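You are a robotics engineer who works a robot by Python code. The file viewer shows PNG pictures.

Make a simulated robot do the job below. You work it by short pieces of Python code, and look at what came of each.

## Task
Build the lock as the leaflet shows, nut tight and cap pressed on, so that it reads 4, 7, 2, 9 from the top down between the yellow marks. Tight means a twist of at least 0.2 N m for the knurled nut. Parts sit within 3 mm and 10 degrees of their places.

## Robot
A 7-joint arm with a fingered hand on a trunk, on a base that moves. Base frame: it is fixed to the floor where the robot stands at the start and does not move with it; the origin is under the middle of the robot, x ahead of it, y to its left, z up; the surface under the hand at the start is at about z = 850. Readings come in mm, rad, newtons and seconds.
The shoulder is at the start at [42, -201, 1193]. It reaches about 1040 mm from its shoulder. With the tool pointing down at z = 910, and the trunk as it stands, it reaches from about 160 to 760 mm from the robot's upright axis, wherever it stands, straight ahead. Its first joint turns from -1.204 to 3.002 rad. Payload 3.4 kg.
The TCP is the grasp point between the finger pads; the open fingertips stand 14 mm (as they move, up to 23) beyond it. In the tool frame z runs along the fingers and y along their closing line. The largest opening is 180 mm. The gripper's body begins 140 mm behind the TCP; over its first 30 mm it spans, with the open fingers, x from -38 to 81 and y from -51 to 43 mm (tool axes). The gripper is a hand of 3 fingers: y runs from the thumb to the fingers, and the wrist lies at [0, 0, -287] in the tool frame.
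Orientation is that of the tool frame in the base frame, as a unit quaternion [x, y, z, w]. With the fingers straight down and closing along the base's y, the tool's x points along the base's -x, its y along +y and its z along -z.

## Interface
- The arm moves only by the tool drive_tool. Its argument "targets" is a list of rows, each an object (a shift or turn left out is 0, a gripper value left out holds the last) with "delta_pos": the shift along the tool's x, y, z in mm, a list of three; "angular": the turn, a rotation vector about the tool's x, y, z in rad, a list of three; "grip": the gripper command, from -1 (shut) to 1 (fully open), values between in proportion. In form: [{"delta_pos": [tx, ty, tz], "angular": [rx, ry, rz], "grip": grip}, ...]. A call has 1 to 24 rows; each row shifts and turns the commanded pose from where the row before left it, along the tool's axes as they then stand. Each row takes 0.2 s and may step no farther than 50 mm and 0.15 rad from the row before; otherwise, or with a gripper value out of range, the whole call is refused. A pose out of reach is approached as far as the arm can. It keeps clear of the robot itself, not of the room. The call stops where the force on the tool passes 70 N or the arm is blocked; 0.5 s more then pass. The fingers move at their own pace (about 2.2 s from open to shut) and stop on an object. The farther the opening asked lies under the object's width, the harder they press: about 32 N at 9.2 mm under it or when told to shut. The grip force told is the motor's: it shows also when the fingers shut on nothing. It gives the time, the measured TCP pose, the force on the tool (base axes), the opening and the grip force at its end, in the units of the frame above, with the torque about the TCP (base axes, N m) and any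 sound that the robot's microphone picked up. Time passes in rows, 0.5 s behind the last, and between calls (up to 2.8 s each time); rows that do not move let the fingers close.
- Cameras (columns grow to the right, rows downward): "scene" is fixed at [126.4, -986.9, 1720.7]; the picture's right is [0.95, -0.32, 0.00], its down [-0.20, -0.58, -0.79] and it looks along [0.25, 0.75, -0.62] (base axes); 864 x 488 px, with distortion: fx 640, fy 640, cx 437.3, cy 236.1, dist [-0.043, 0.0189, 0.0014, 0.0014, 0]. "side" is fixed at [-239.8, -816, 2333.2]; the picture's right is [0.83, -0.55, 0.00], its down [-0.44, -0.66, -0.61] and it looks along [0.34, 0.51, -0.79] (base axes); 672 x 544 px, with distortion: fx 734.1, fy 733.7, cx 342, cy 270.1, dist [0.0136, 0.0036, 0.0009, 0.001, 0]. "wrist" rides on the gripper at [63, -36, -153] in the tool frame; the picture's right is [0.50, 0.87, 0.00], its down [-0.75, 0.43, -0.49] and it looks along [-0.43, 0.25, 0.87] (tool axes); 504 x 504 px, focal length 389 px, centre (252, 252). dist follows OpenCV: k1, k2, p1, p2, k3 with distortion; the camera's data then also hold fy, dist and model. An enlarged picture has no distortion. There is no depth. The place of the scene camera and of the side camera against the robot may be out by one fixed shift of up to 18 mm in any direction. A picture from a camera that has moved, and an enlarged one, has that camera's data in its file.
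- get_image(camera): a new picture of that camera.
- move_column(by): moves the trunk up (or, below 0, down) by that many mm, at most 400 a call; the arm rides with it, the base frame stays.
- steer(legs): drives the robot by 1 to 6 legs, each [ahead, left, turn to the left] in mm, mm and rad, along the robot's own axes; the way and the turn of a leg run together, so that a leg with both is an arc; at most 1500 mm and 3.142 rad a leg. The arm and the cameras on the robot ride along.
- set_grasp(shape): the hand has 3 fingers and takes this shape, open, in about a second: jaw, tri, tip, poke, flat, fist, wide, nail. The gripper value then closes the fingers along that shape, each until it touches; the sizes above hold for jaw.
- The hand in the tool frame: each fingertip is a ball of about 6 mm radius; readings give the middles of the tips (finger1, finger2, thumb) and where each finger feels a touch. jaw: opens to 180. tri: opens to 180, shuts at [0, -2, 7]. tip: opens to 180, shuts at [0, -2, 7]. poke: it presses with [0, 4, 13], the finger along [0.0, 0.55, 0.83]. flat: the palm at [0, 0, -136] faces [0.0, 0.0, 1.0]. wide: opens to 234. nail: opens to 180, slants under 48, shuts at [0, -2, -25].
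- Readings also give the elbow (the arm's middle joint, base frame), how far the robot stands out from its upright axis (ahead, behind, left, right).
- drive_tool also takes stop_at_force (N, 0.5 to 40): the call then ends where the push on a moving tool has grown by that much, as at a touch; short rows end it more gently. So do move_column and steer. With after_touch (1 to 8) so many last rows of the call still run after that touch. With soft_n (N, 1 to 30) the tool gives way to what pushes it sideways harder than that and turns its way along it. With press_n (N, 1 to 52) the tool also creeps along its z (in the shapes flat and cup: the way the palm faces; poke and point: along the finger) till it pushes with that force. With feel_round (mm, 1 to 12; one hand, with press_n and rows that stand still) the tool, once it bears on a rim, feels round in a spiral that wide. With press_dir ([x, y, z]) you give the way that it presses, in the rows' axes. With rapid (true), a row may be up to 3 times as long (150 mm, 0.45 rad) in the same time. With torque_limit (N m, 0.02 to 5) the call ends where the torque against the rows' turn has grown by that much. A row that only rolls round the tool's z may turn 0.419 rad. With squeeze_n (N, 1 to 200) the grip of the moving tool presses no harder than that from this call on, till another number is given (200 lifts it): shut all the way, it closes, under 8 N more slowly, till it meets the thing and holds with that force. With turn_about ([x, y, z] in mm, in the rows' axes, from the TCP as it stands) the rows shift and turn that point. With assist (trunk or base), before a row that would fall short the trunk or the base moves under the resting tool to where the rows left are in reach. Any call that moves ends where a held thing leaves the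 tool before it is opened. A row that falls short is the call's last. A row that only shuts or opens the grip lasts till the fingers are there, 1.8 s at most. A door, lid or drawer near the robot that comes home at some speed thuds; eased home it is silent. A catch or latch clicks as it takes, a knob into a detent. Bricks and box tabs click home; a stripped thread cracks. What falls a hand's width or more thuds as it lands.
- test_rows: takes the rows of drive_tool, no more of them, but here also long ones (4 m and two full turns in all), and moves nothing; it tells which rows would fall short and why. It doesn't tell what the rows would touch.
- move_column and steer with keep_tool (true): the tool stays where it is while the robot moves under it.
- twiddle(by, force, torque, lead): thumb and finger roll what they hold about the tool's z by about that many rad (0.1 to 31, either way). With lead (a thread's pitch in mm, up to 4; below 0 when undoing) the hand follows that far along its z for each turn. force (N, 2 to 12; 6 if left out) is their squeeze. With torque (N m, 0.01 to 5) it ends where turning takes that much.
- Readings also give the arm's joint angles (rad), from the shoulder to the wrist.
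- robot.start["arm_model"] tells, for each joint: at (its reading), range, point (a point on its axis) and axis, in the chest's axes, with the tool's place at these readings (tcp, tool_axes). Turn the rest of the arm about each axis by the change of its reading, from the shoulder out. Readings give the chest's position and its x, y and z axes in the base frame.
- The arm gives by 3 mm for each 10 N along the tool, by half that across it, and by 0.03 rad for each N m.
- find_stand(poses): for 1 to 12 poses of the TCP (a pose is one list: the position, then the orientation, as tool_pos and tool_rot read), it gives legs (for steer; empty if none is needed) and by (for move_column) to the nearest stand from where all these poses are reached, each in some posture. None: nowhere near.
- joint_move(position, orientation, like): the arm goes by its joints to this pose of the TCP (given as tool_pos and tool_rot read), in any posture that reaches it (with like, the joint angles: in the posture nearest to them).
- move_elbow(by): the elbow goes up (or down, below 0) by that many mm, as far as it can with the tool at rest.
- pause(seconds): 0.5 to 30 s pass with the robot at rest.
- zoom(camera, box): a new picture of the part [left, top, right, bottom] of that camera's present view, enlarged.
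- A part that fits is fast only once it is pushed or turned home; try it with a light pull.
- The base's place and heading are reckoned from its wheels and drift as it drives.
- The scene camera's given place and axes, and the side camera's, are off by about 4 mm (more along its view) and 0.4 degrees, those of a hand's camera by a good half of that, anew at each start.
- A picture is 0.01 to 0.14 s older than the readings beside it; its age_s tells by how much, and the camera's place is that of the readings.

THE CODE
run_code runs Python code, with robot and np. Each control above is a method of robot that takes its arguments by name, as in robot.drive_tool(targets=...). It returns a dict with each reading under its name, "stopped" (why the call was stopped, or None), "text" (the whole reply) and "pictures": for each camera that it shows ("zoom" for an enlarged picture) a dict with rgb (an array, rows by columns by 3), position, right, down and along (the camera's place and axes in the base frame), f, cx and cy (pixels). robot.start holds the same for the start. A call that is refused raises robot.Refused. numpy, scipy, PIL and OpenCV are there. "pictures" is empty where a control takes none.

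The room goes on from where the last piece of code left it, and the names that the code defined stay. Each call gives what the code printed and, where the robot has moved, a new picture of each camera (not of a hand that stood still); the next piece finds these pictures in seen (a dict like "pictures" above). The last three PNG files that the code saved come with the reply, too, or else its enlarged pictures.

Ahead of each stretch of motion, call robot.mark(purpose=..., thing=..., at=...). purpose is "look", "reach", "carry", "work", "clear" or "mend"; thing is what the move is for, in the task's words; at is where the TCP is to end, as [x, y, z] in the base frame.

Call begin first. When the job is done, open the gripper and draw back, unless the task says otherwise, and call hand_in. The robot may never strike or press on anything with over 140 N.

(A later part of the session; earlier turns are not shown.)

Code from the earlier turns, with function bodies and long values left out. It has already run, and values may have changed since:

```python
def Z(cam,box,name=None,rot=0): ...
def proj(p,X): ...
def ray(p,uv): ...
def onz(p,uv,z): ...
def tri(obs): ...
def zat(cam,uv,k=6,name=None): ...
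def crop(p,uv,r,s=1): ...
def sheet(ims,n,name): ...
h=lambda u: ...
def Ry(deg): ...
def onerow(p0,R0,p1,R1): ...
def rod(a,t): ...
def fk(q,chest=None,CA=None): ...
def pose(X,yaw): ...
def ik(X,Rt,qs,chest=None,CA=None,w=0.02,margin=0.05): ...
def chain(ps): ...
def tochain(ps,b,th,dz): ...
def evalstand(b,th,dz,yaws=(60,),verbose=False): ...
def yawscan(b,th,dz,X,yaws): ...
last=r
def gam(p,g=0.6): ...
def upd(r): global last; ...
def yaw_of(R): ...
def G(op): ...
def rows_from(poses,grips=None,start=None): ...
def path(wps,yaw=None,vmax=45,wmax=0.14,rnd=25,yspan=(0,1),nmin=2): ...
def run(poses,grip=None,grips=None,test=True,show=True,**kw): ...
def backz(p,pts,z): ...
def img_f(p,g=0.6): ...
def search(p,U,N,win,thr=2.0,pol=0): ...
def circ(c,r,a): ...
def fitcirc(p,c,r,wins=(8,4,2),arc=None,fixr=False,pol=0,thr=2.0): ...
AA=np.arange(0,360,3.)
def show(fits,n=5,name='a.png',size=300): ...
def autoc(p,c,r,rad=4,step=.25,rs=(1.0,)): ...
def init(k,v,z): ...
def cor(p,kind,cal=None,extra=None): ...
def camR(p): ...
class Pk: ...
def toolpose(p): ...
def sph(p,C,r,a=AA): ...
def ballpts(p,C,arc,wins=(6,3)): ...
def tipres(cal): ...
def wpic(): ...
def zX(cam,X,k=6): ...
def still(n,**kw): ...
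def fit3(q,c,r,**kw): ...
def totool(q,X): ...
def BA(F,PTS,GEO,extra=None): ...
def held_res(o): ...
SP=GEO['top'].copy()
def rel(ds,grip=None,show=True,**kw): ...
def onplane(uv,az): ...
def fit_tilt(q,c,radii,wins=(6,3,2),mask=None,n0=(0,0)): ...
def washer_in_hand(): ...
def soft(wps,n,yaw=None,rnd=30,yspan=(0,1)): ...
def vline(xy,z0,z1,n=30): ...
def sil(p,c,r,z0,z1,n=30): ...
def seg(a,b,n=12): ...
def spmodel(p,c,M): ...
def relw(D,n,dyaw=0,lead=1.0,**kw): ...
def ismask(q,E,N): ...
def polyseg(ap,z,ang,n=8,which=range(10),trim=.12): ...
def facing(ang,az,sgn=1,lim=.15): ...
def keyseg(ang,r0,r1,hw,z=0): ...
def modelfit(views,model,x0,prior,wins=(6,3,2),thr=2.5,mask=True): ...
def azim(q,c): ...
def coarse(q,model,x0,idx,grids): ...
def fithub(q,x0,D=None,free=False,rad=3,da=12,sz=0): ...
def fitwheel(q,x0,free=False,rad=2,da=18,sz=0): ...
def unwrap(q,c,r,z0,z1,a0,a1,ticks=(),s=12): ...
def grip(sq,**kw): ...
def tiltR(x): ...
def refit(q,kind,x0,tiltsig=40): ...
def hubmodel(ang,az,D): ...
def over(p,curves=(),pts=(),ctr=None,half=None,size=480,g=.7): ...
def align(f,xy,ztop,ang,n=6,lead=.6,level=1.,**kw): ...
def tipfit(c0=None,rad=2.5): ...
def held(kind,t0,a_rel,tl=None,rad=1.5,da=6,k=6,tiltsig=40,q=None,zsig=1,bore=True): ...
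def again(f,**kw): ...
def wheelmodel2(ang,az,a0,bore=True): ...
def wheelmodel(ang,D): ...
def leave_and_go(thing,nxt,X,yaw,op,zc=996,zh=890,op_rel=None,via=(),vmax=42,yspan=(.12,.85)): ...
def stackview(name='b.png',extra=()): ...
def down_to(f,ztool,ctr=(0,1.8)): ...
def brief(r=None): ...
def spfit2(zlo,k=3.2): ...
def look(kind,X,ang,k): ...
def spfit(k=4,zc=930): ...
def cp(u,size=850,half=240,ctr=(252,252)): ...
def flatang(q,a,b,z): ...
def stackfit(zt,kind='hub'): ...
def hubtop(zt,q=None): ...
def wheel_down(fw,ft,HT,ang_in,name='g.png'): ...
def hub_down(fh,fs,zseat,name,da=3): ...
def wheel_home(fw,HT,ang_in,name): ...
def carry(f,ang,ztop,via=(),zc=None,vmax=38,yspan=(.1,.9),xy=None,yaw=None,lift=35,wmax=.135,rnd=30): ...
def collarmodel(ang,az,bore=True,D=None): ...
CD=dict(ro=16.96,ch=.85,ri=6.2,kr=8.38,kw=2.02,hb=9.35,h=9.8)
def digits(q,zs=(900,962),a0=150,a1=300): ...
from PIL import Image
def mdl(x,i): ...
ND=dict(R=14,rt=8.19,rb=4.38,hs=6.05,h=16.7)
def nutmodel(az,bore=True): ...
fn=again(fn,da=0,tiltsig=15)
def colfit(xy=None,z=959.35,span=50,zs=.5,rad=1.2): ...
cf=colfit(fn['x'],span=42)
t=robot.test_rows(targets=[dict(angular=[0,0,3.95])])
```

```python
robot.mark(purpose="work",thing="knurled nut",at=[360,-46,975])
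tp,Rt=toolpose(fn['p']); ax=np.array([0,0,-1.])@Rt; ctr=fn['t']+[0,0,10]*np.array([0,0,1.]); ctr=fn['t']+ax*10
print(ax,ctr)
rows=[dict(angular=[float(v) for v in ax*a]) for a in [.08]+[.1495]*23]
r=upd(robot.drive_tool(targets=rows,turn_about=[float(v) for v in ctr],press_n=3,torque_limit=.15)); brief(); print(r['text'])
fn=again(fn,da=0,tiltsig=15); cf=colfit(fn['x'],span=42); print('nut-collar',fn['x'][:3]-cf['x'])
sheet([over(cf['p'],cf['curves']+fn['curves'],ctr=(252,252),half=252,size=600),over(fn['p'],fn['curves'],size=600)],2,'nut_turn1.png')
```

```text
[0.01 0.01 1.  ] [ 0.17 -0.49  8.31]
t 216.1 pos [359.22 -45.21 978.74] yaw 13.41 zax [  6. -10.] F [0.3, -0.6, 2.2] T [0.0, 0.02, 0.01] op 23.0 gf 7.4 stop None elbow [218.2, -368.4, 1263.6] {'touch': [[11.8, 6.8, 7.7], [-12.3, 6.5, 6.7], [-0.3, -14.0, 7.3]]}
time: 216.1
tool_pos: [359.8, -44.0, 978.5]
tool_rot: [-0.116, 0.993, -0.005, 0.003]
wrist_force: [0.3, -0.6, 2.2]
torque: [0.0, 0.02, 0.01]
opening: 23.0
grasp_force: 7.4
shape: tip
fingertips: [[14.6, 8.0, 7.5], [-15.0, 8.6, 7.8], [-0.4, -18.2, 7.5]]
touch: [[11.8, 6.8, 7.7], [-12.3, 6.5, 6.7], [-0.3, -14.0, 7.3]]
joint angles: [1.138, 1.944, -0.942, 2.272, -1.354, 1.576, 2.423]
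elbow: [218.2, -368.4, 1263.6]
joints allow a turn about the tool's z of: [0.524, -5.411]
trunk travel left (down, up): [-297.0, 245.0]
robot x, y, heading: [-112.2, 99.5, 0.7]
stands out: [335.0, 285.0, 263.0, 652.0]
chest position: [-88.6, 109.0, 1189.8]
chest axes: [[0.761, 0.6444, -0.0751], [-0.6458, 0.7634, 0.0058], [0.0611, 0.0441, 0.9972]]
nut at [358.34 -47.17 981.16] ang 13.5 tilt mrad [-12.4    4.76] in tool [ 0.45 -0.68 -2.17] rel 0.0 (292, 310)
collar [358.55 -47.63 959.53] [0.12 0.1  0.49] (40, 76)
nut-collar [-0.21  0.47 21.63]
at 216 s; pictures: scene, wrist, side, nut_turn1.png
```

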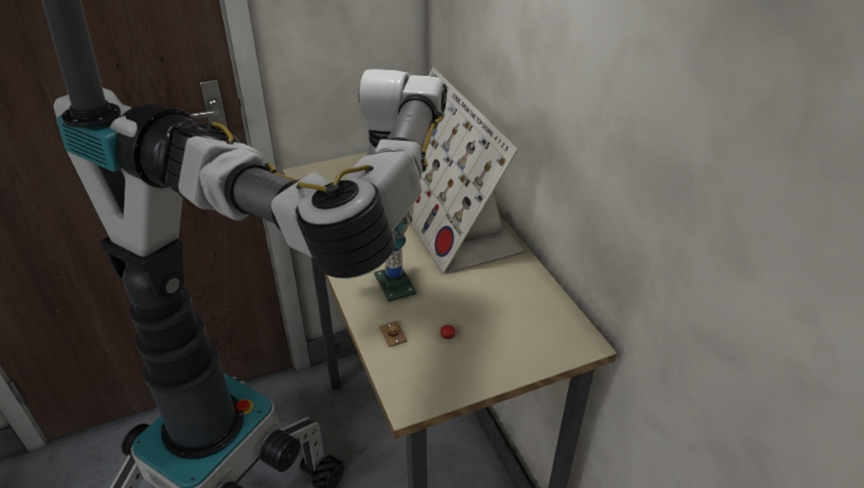

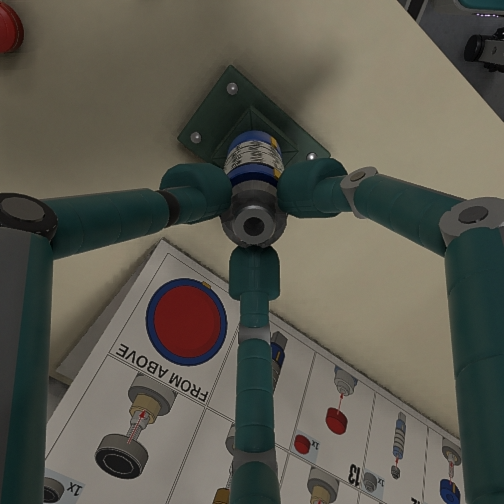

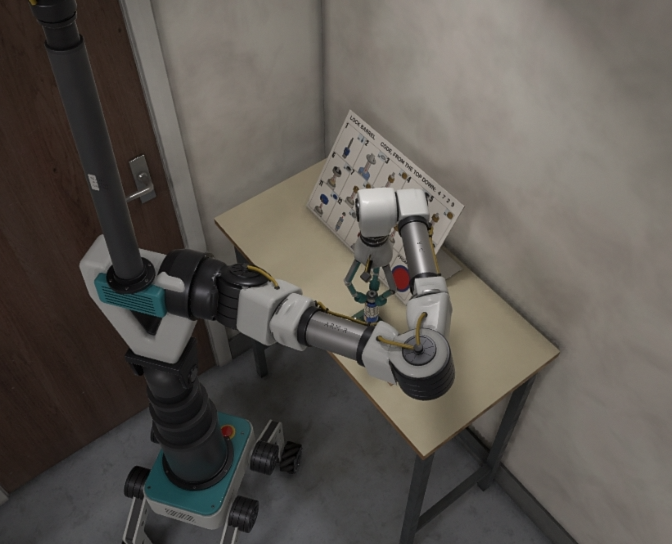

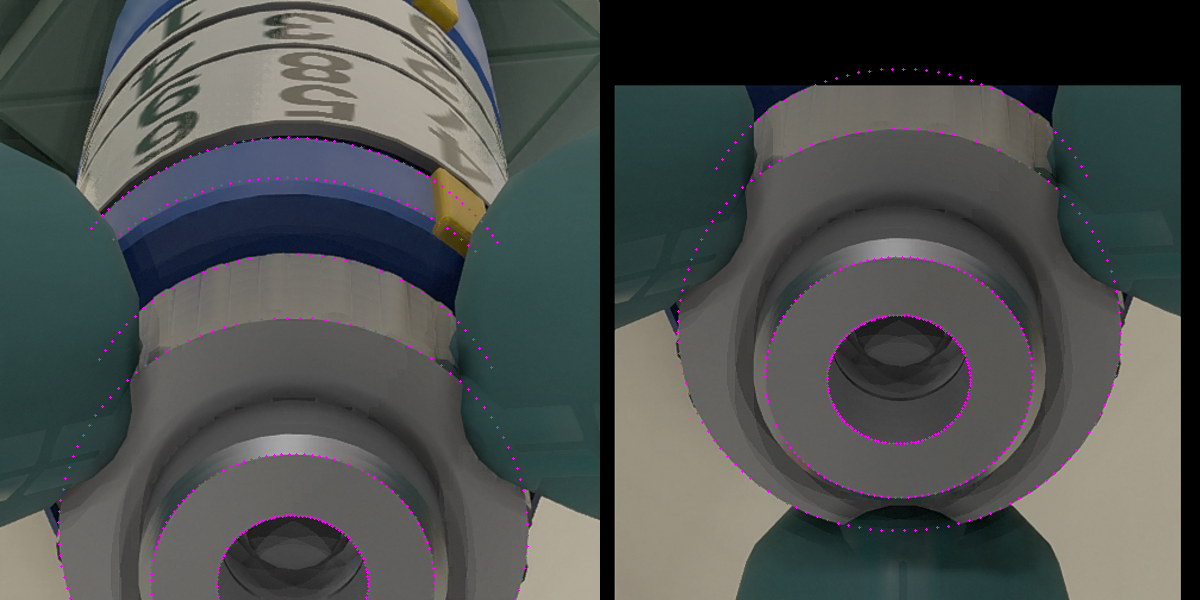

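```python
N1=dict(fn)
def boreview(f,g=.55,size=600,depth=None):
    q=f['p']; c=proj(q,f['x'][:3][None])[0]
    cs=[circ(f['x'][:3],ND['rb'],AA)]
    if depth is not None: cs+=[circ(f['x'][:3]-[0,0,depth],2.98,AA)]
    im=over(q,cs,ctr=c-[0,10],half=75,size=size,g=g)
    a=np.array(im).astype(float); m=(a[...,1]<5)&(a[...,0]>250); lo,hi=np.percentile(a[~m],[1,99]); b=np.clip((a-lo)/(hi-lo),0,1)*255; b[m]=a[m]
    return Image.fromarray(b.astype(np.uint8))
sheet([boreview(fn,depth=8.3),Image.open('nut_over4.png').crop((600+200,270,600+400,470)).resize((600,600),Image.BICUBIC).point(lambda v:min(255,v*2)),Image.open('nut_turn1.png').crop((600+200,270,600+400,470)).resize((600,600),Image.BICUBIC).point(lambda v:min(255,v*2))],2,'bore_a.png')
```

```text
at 216 s; pictures: bore_a.png
```

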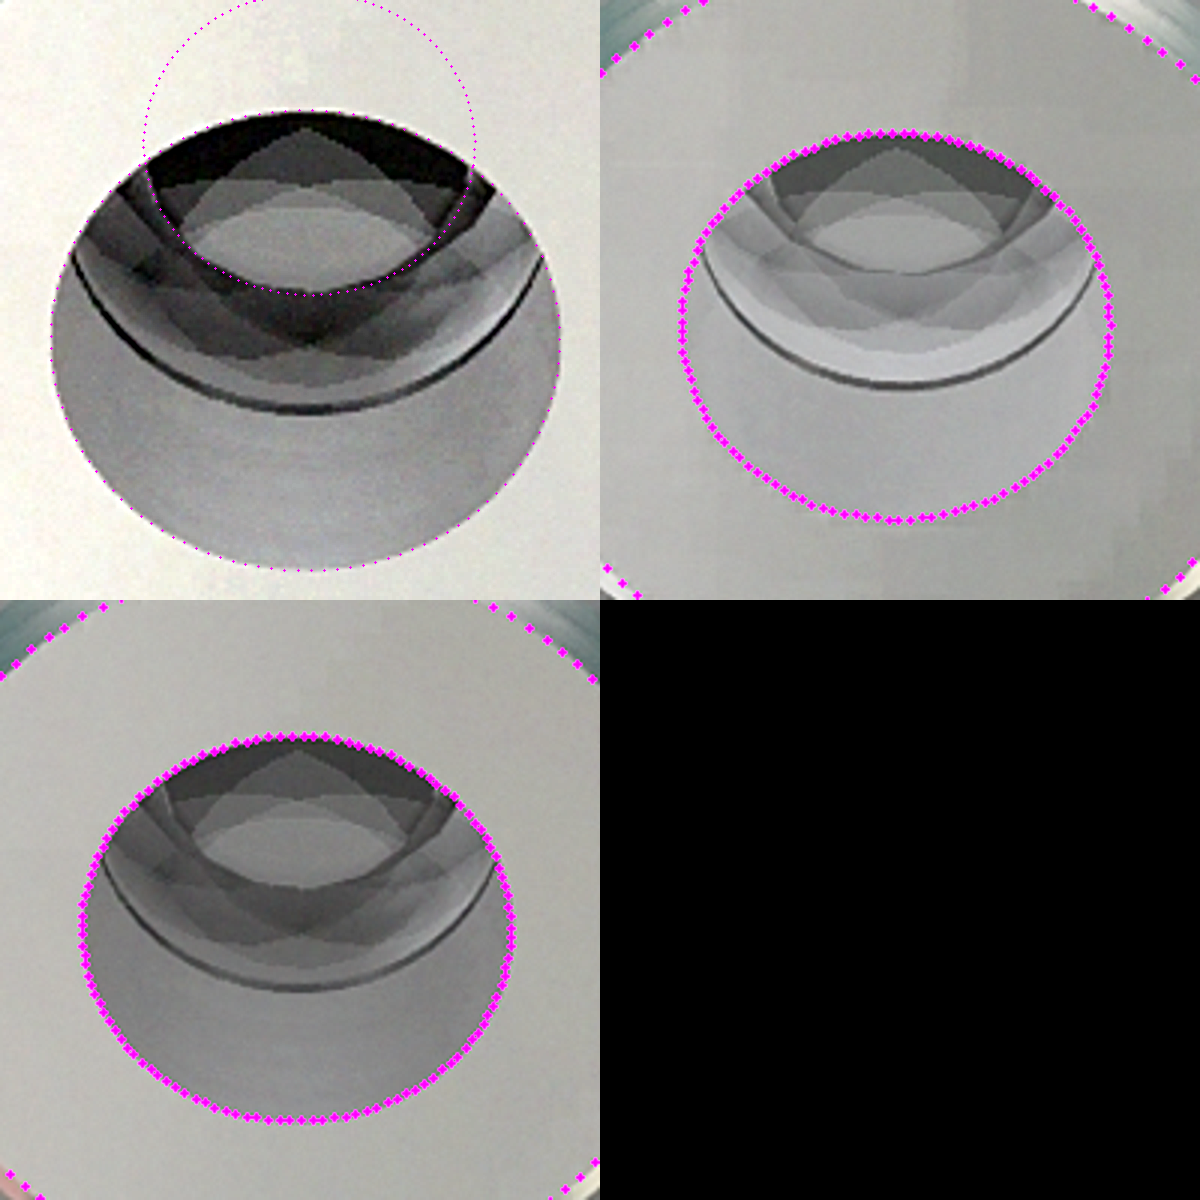

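```python
def nutstate(name,t0=None):
    global fn
    fn=held('nut',fn['t'] if t0 is None else t0,0,tl=np.array([0,0,-1.])@toolpose(wpic())[1]*-1,rad=3,da=0,tiltsig=10)
    q=fn['p']; c=fn['x'][:3]; az=azim(q,c); n_=tiltR(fn['x'][4:6]).apply([0,0,1.])
    I=img_f(q).mean(-1) if img_f(q).ndim==3 else img_f(q)
    from scipy.ndimage import map_coordinates as mc
    ds=np.arange(3.,10,.05); sc=[]
    for d in ds:
        a=az+180+np.arange(-50,51,2.); f_=lambda r:mc(I,proj(q,circ(c-n_*d,r,a))[:,::-1].T,order=1)
        sc.append(np.abs(f_(2.85)-f_(3.15)).mean())
    sc=np.array(sc); pk=[i for i in range(1,len(ds)-1) if sc[i]>=sc[i-1] and sc[i]>sc[i+1]]; pk.sort(key=lambda i:-sc[i]); print('depth peaks',[(round(ds[i],2),round(sc[i],1)) for i in pk[:4]])
    sheet([boreview(fn,depth=ds[pk[0]],size=500),over(q,fn['curves'],size=500)],2,name)
nutstate('bore_b.png')
r=upd(robot.twiddle(by=6.3,force=6,torque=.12,lead=1.25)); print(r['text'])
nutstate('bore_c.png')
```

```text
nut at [358.35 -47.16 981.15] ang 13.5 tilt mrad [-11.45   4.35] in tool [ 0.44 -0.68 -2.16] rel 0.0 (296, 316)
depth peaks [(np.float64(8.4), np.float64(23.9)), (np.float64(3.15), np.float64(19.7)), (np.float64(3.75), np.float64(11.7)), (np.float64(4.55), np.float64(11.4))]
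time: 243.1
tool_pos: [359.8, -43.4, 979.7]
tool_rot: [-0.11, 0.994, -0.001, 0.001]
wrist_force: [0.8, -1.0, 0.4]
mean force: [0.1, -0.16, 0.07]
torque: [-0.01, 0.01, 0.01]
opening: 32.5
grasp_force: 0.0
shape: tip
fingertips: [[19.1, 11.3, 7.0], [-19.9, 11.0, 7.3], [-0.8, -22.3, 7.4]]
joint angles: [0.567, 2.276, -0.7, 2.286, -1.141, 1.129, 2.264]
elbow: [178.1, -320.5, 1410.2]
trunk travel left (down, up): [-297.0, 245.0]
robot x, y, heading: [-112.2, 99.5, 0.7]
stands out: [339.0, 285.0, 263.0, 593.0]
chest position: [-89.2, 108.4, 1192.5]
chest axes: [[0.761, 0.6444, -0.0749], [-0.6459, 0.7634, 0.0055], [0.0607, 0.0442, 0.9972]]
fingers rolled: 6.301
strokes: 3
nut at [359.59 -47.04 978.97] ang 12.5 tilt mrad [-5.13  5.34] in tool [ 0.06 -2.58 -1.74] rel 0.0 (337, 356)
depth peaks [(np.float64(7.1), np.float64(28.1)), (np.float64(3.7), np.float64(5.2)), (np.float64(4.7), np.float64(4.8)), (np.float64(5.5), np.float64(3.9))]
at 243 s; pictures: scene, wrist, side, bore_b.png, bore_c.png
```

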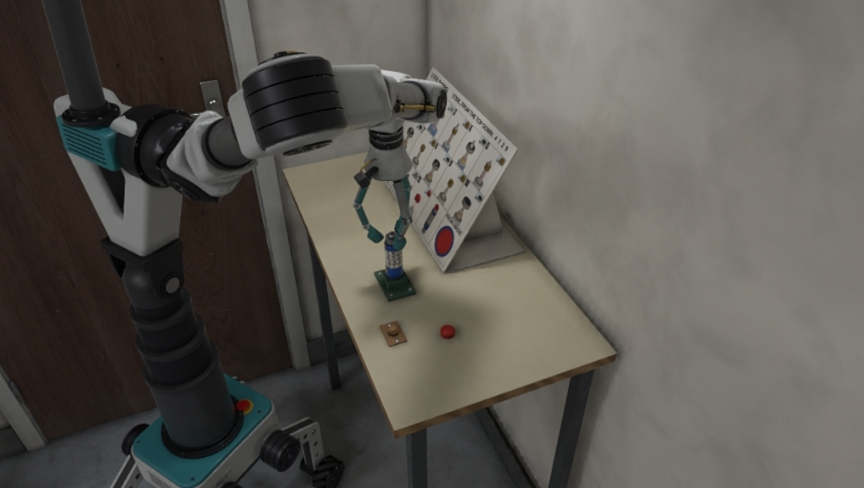

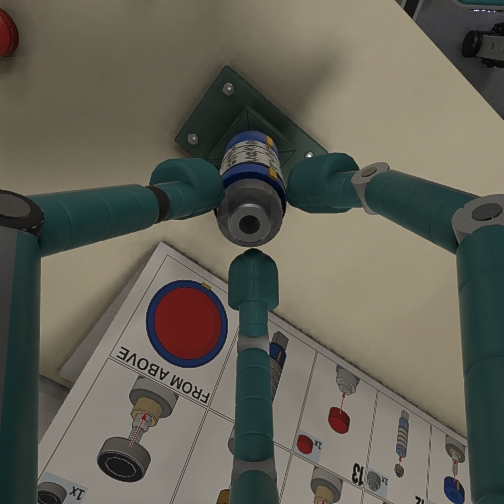

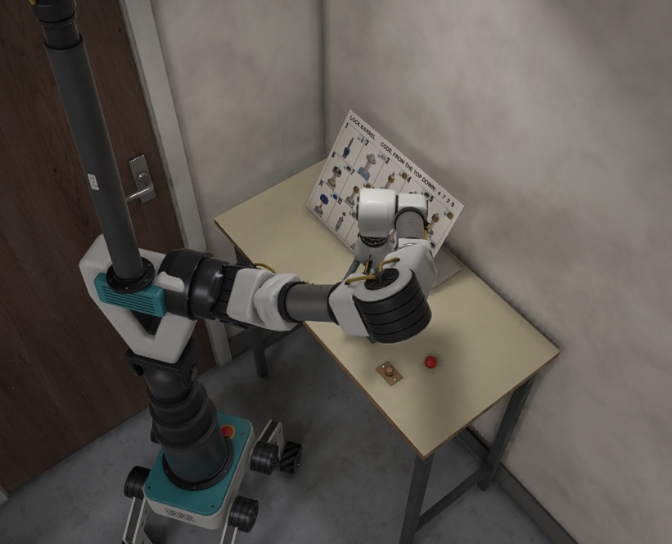

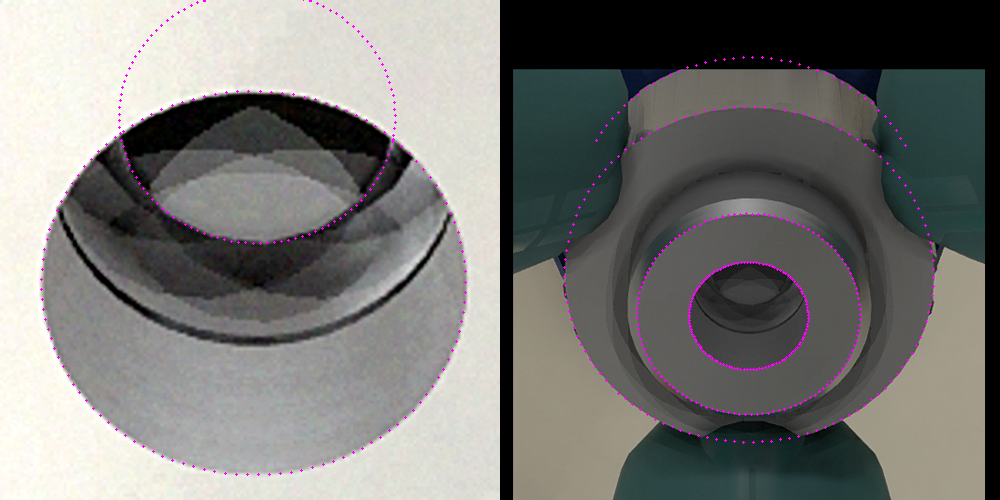

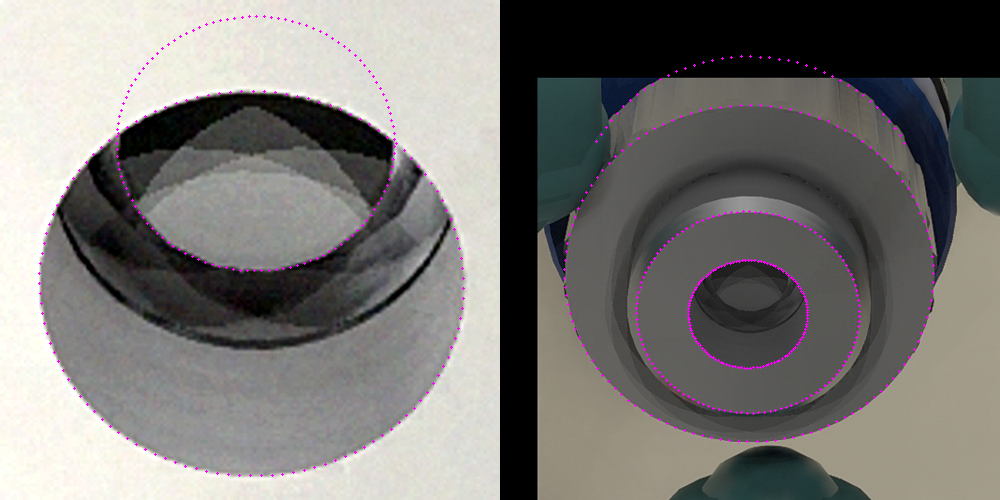

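```python
def back(a,shift):
    n=int(np.ceil((a-.1)/.415)); w=np.ones(n); w[-1]=.6
    while (a-.1)*w.max()/w.sum()>.418: w=np.r_[1,w]
    rows=[dict(delta_pos=[float(v) for v in shift],angular=[0,0,-.1])]+[dict(angular=[0,0,float(-(a-.1)*v/w.sum())]) for v in w]
    t=robot.test_rows(targets=rows)
    if not t['text'].startswith('every'): print('NOT RUN',t['text']); return None
    r=upd(robot.drive_tool(targets=rows,stop_at_force=None) if False else robot.drive_tool(targets=rows)); brief(); return r
sh=fn['t']-np.array([0.05,-1.0,-1.8]); print(sh)
r=back(5.1,sh)
print([l for l in last['text'].split('\n') if 'joint' in l])
nutstate('bore_d.png',t0=[0,-1,-1.8])
```

```text
[ 0.01 -1.58  0.06]
t 246.5 pos [359.41 -46.03 977.14] yaw -55.04 zax [ 6. -9.] F [0.2, -0.4, 0.5] T [0.02, 0.01, 0.02] op 35.0 gf 0.1 stop None elbow [217.0, -369.9, 1266.2] {}
['joint angles: [1.126, 1.95, -0.946, 2.274, -1.358, 1.562, -2.667]', "joints allow a turn about the tool's z of: [6.109, -0.349]"]
nut at [358.64 -45.89 979.57] ang -55.1 tilt mrad [4.9  4.17] in tool [-0.44 -0.51 -2.59] rel 0.0 (325, 359)
depth peaks [(np.float64(7.05), np.float64(30.6)), (np.float64(3.15), np.float64(20.7)), (np.float64(3.75), np.float64(7.0)), (np.float64(5.0), np.float64(4.9))]
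at 246 s; pictures: scene, wrist, side, bore_d.png
```

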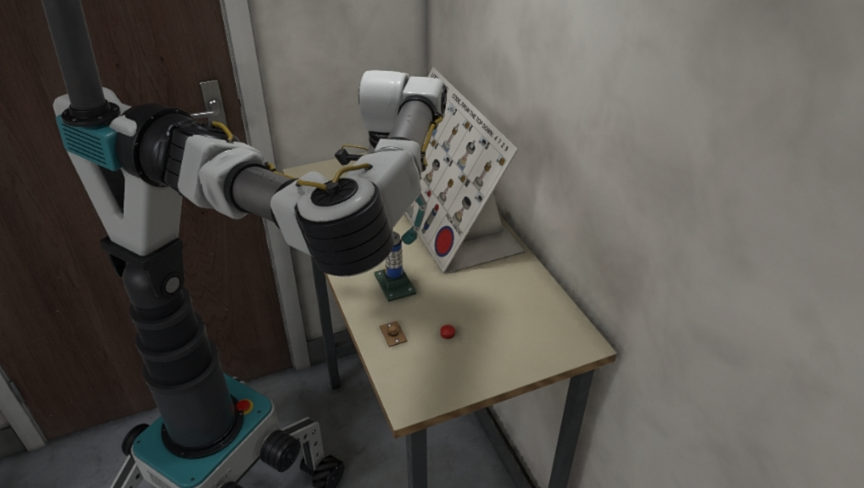

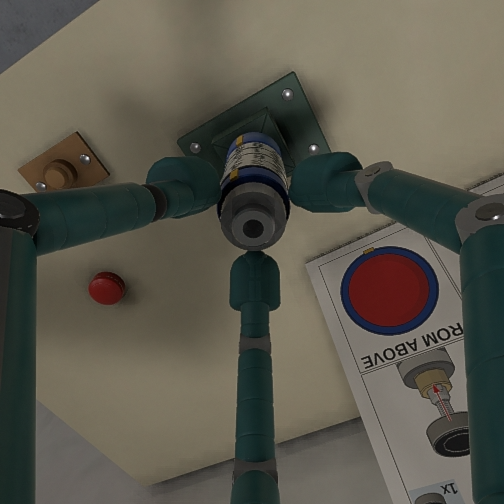

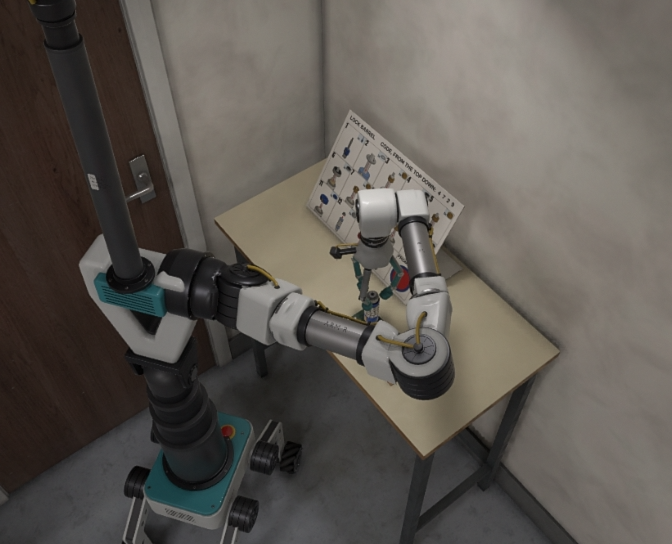

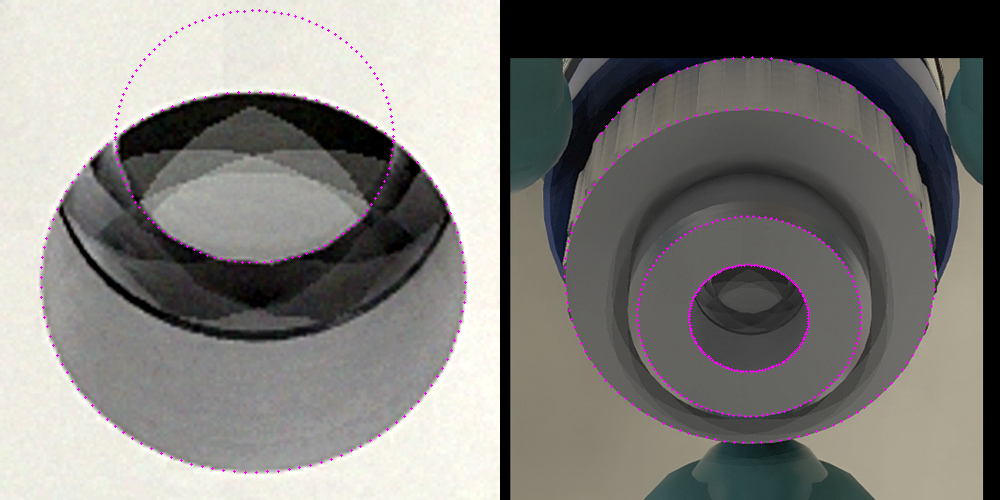

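```python
def fwd(a,step=.38,lim=.15,press=2.5):
    n=int(np.ceil(a/step))+1; w=np.ones(n); w[0]=.5; w[-1]=.5
    rows=[dict(angular=[0,0,float(a*v/w.sum())]) for v in w]
    r=upd(robot.drive_tool(targets=rows,press_n=press,torque_limit=lim)); brief(); return r
grip(11)
r=fwd(5.45)
print([l for l in last['text'].split('\n') if 'joint' in l or 'sound' in l])
nutstate('bore_e.png',t0=[0,-.7,-2.4])
```

```text
t 247.9 pos [359.43 -46.   976.94] yaw -55.15 zax [  6. -10.] F [-0.5, 0.0, -0.7] T [0.0, 0.0, 0.06] op 25.3 gf 9.0 stop None elbow [217.0, -369.9, 1266.2] {'mean force': [0.07, -0.04, -0.08], 'touch': [[11.3, 6.9, 7.9], [-13.2, 7.4, 7.4], [0.2, -13.9, 7.1]]}
t 251.8 pos [359.12 -46.52 975.01] yaw -7.29 zax [ 2. -9.] F [-0.4, 0.0, 1.1] T [0.0, 0.0, 0.03] op 25.7 gf 11.1 stop None elbow [176.0, -284.9, 1453.9] {'touch': [[10.9, 6.9, 7.1], [-13.2, 6.6, 7.7], [1.3, -14.4, 5.8]]}
['joint angles: [0.431, 2.4, -0.707, 2.295, -1.049, 0.976, 2.517]', "joints allow a turn about the tool's z of: [0.698, -5.76]"]
nut at [358.96 -47.99 978.28] ang -7.2 tilt mrad [-1.91  8.63] in tool [-0.4  -0.63 -3.46] rel 0.0 (302, 329)
depth peaks [(np.float64(6.0), np.float64(34.1)), (np.float64(3.8), np.float64(31.7)), (np.float64(3.15), np.float64(26.1)), (np.float64(4.6), np.float64(3.7))]
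at 252 s; pictures: scene, wrist, side, bore_e.png
```

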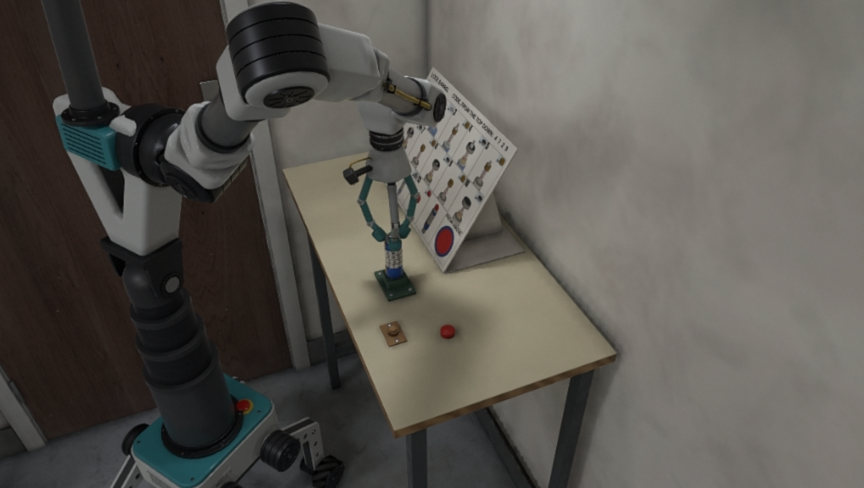

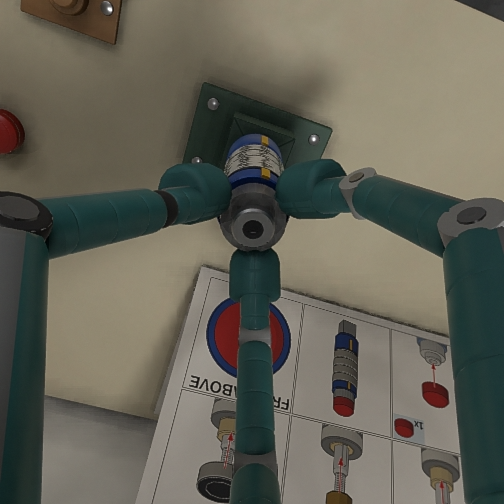

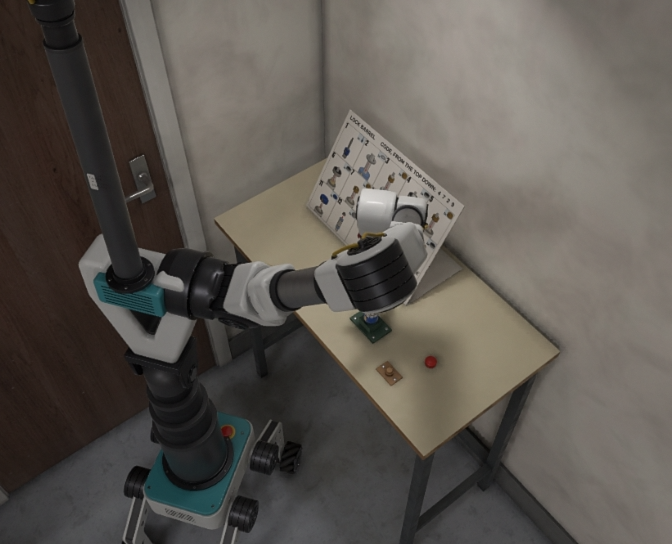

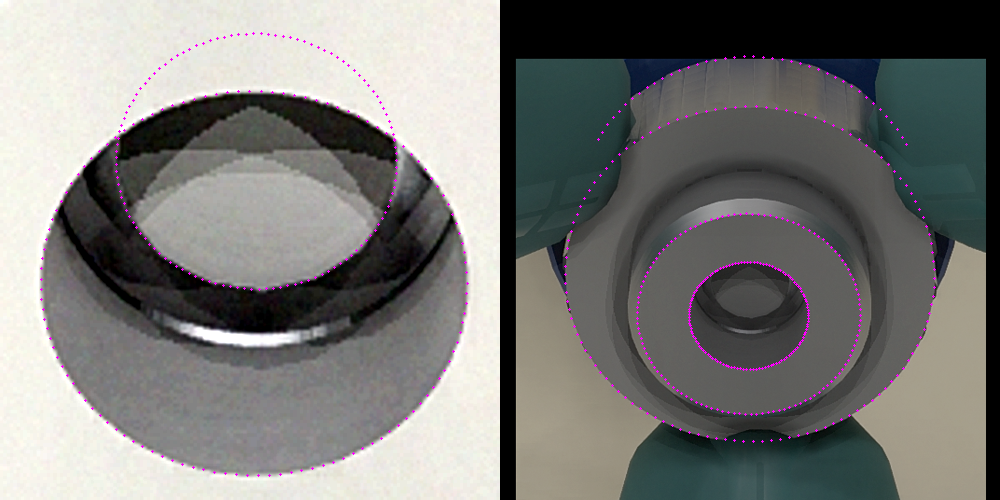

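```python
upd(robot.drive_tool(targets=still(1,grip=G(36))))
r=back(5.45,[-0.2,0.2,-1.4])
nutstate('bore_f.png',t0=[0,-.7,-2.0])
off=fn['t']-np.array([0,-.8,-2.]); print(off)
if r and not r['stopped'] and np.abs(off[:2]).max()<1.3:
    grip(11); r=fwd(4.4)
    print([l for l in last['text'].split('\n') if 'joint' in l or 'sound' in l])
    nutstate('bore_g.png',t0=[0,-.7,-2.4])
```

```text
t 256.7 pos [359.95 -45.88 976.24] yaw -55.30 zax [ 6. -4.] F [0.1, 0.2, 0.0] T [0.0, 0.01, 0.01] op 35.1 gf 0.0 stop None elbow [212.5, -370.0, 1273.4] {}
nut at [359.28 -45.6  978.57] ang -55.3 tilt mrad [4.58 3.5 ] in tool [-0.01 -0.26 -2.29] rel 0.0 (319, 350)
depth peaks [(np.float64(6.0), np.float64(32.5)), (np.float64(3.15), np.float64(13.7)), (np.float64(4.6), np.float64(3.9)), (np.float64(4.5), np.float64(3.8))]
[-0.01  0.54 -0.29]
t 257.9 pos [359.89 -46.05 975.99] yaw -55.45 zax [ 7. -5.] F [-0.2, -0.1, -0.3] T [0.01, 0.01, -0.01] op 23.6 gf 7.4 stop None elbow [212.5, -370.0, 1273.4] {'mean force': [-0.46, 0.04, 0.32], 'touch': [[11.6, 6.7, 7.3], [-11.3, 8.0, 6.5], [0.2, -12.2, 6.2]]}
t 261.2 pos [359.45 -46.38 974.85] yaw 52.88 zax [ 5. -3.] F [0.8, -0.7, 1.0] T [0.06, 0.01, 0.03] op 23.3 gf 11.0 stop None elbow [176.2, -310.3, 1419.4] {'touch': [[12.5, 6.5, 7.6], [-12.7, 7.2, 6.9], [-0.2, -12.5, 6.7]]}
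['joint angles: [0.532, 2.316, -0.707, 2.292, -1.121, 1.08, 1.532]', "joints allow a turn about the tool's z of: [1.745, -4.712]"]
nut at [358.83 -47.03 977.78] ang 52.9 tilt mrad [-15.01  -4.45] in tool [ 0.32  0.45 -3.19] rel 0.0 (277, 299)
depth peaks [(np.float64(3.2), np.float64(21.1)), (np.float64(5.3), np.float64(20.7)), (np.float64(3.7), np.float64(17.3)), (np.float64(4.4), np.float64(7.8))]
at 261 s; pictures: scene, wrist, side, bore_f.png, bore_g.png
```

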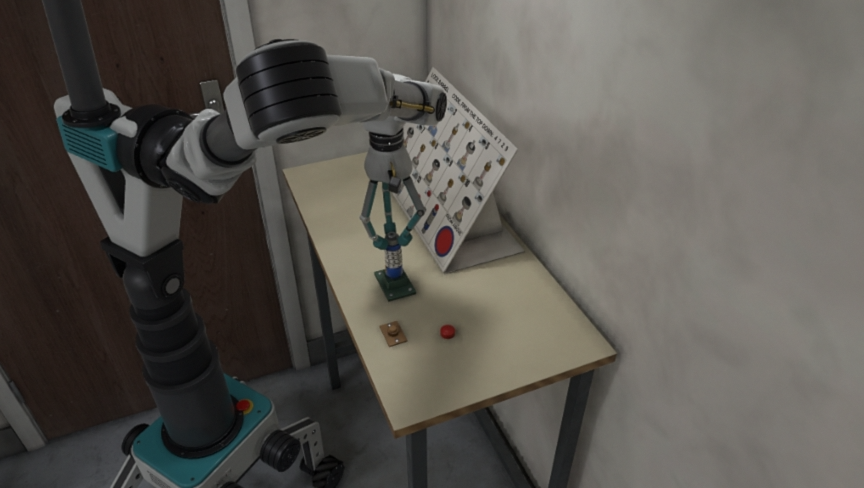

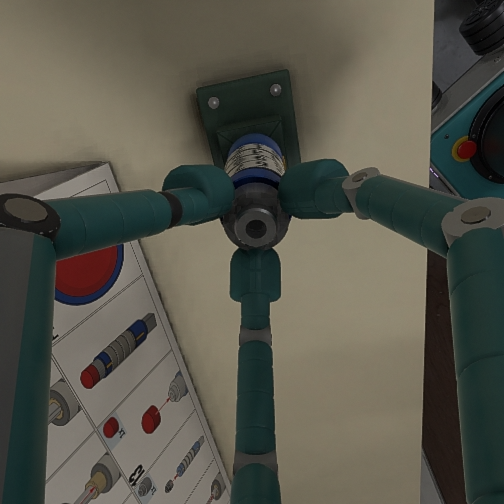

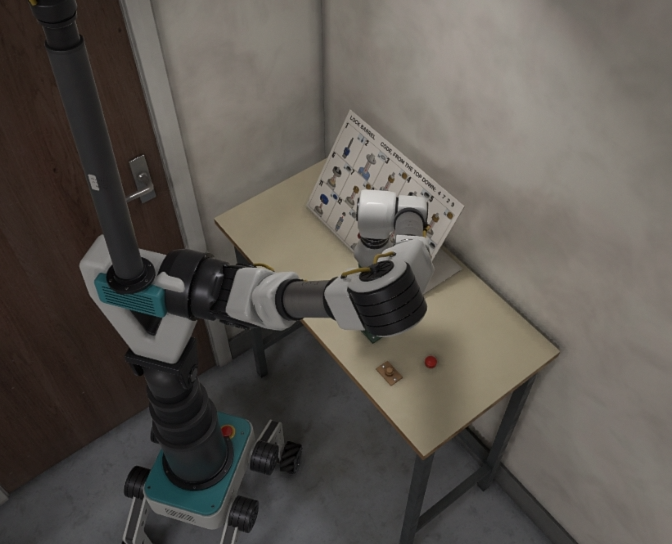

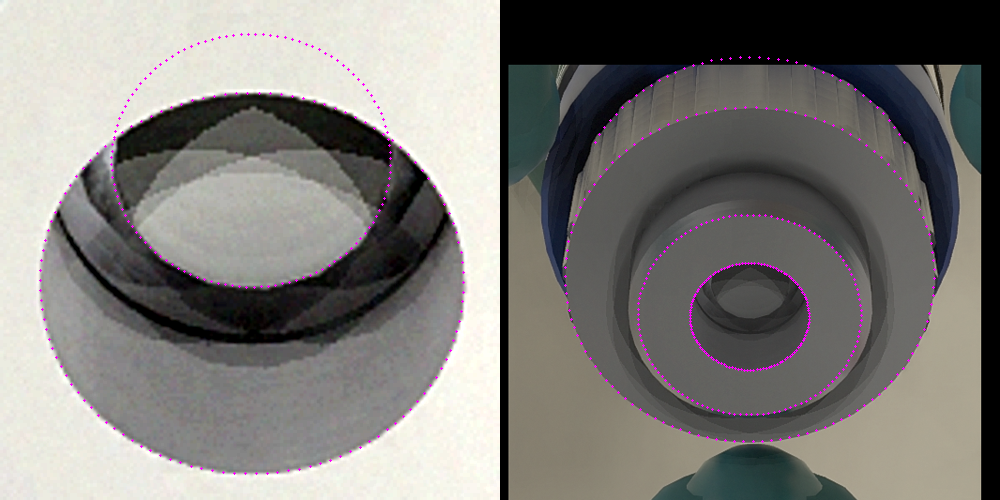

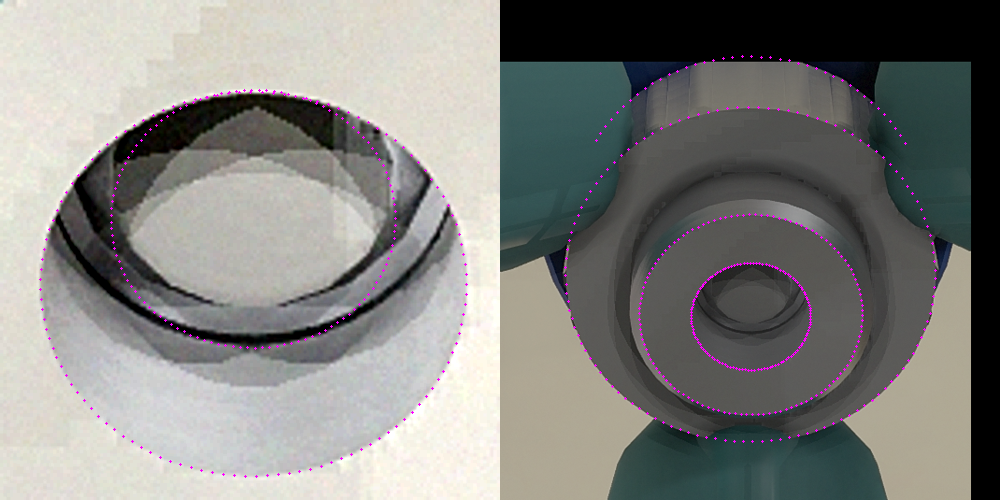

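```python
upd(robot.drive_tool(targets=still(1,grip=G(36))))
r=back(4.4,[0,0,-1.3])
nutstate('bore_h.png',t0=[0,-.5,-2.0])
off=fn['t']-np.array([0,-.8,-2.]); print(off)
if r and not r['stopped'] and np.abs(off[:2]).max()<1.3:
    grip(24); r=fwd(5.4,step=.24,lim=.3)
    print(last['text'])
    nutstate('bore_i.png',t0=[0,-.5,-2.4])
```

```text
t 265.4 pos [359.16 -45.28 975.03] yaw -55.16 zax [10. -5.] F [0.8, 0.5, 0.3] T [0.0, 0.0, 0.01] op 36.6 gf 0.1 stop None elbow [214.2, -367.6, 1280.7] {}
nut at [358.44 -45.44 977.76] ang -55.1 tilt mrad [5.29 3.07] in tool [-0.17 -0.43 -2.9 ] rel 0.0 (333, 352)
depth peaks [(np.float64(5.1), np.float64(35.2)), (np.float64(3.15), np.float64(14.4)), (np.float64(3.75), np.float64(8.2)), (np.float64(8.75), np.float64(1.7))]
[-0.17  0.37 -0.9 ]
t 266.7 pos [358.78 -45.93 974.36] yaw -55.30 zax [ 8. -6.] F [-0.4, -0.2, -0.4] T [0.0, -0.02, -0.05] op 25.9 gf 24.0 stop None elbow [214.2, -367.6, 1280.7] {'mean force': [-0.19, -0.2, 0.23], 'touch': [[12.0, 6.8, 5.8], [-12.4, 8.0, 6.5], [-0.2, -13.3, 6.1]]}
t 272.1 pos [359.82 -45.36 972.46] yaw -4.33 zax [ 3. -7.] F [-0.7, 0.0, 0.6] T [0.07, -0.03, 0.06] op 23.8 gf 23.9 stop None elbow [160.9, -232.2, 1494.6] {'touch': [[10.6, 6.7, 8.0], [-12.2, 6.6, 8.7], [-0.5, -14.0, 4.5]]}
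time: 272.1
tool_pos: [360.7, -44.5, 971.8]
tool_rot: [0.039, 0.999, -0.003, 0.003]
wrist_force: [-0.7, 0.0, 0.6]
torque: [0.07, -0.03, 0.06]
opening: 23.8
grasp_force: 23.9
shape: tip
fingertips: [[12.1, 6.4, 5.5], [-12.8, 8.4, 4.6], [-0.4, -12.8, 4.8]]
touch: [[10.6, 6.7, 8.0], [-12.2, 6.6, 8.7], [-0.5, -14.0, 4.5]]
joint angles: [0.309, 2.567, -0.752, 2.316, -0.874, 0.801, 2.286]
elbow: [160.9, -232.2, 1494.6]
joints allow a turn about the tool's z of: [0.698, -5.585]
trunk travel left (down, up): [-297.0, 246.0]
robot x, y, heading: [-112.2, 99.6, 0.7]
stands out: [334.0, 285.0, 263.0, 536.0]
chest position: [-88.8, 109.8, 1188.2]
chest axes: [[0.7609, 0.6442, -0.0778], [-0.6459, 0.7634, 0.005], [0.0626, 0.0465, 0.997]]
nut at [358.51 -46.72 977.06] ang -4.2 tilt mrad [-2.88  3.79] in tool [ 0.39 -0.55 -3.94] rel 0.0 (249, 259)
depth peaks [(np.float64(4.05), np.float64(44.5)), (np.float64(9.7), np.float64(1.6)), (np.float64(9.05), np.float64(1.3)), (np.float64(6.25), np.float64(1.0))]
at 272 s; pictures: scene, wrist, side, bore_h.png, bore_i.png
```

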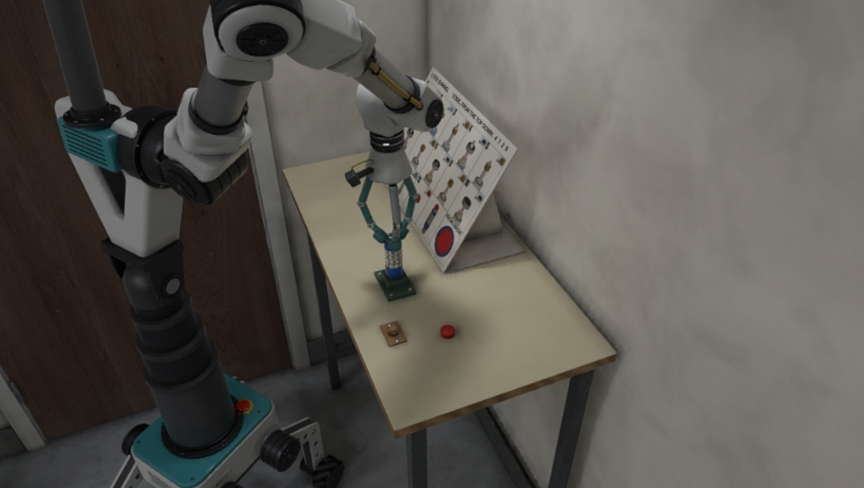

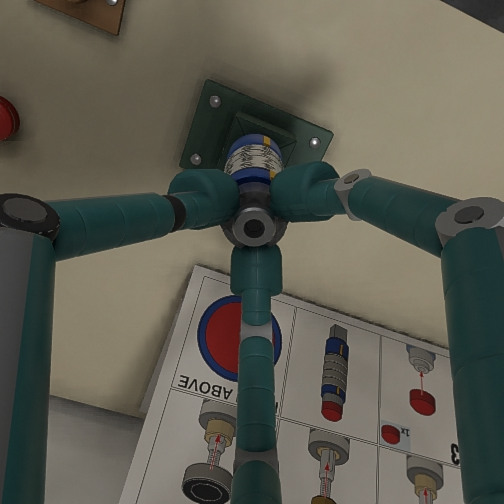

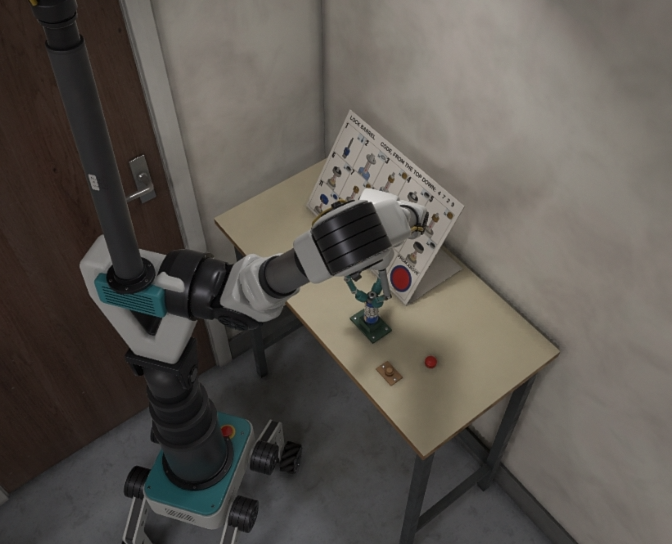

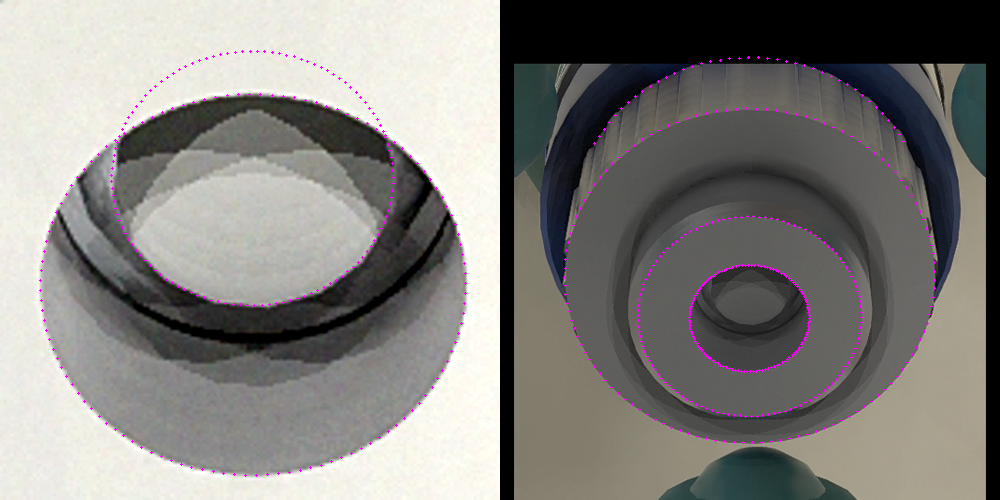

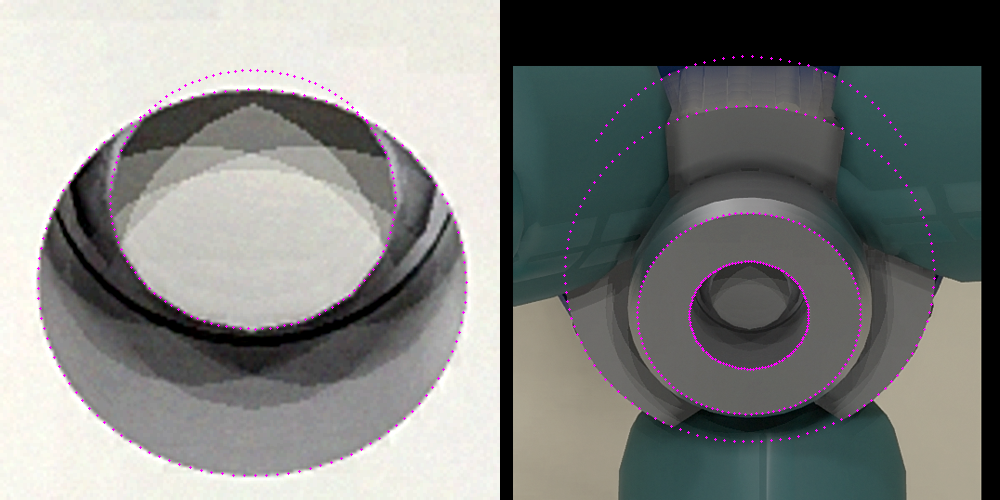

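```python
qa=zX('scene',[359.45,-46.77,955],6); qb=zX('side',[359.45,-46.77,955],6)
sheet([over(qa,[],ctr=proj(qa,np.array([[359.45,-46.77,955]]))[0],half=130,size=600),over(qb,[],ctr=proj(qb,np.array([[359.45,-46.77,955]]))[0],half=120,size=600)],2,'gap_a.png')
print(robot.test_rows(targets=[dict(angular=[0,0,.6])])['text'])
```

```text
every row is in reach
fingertips at the last pose, as now bent (base frame): [[354.0, -33.0, 967.0], [374.0, -47.0, 967.0], [352.0, -56.0, 967.0]]
at 272 s; pictures: scene, wrist, side, gap_a.png
```

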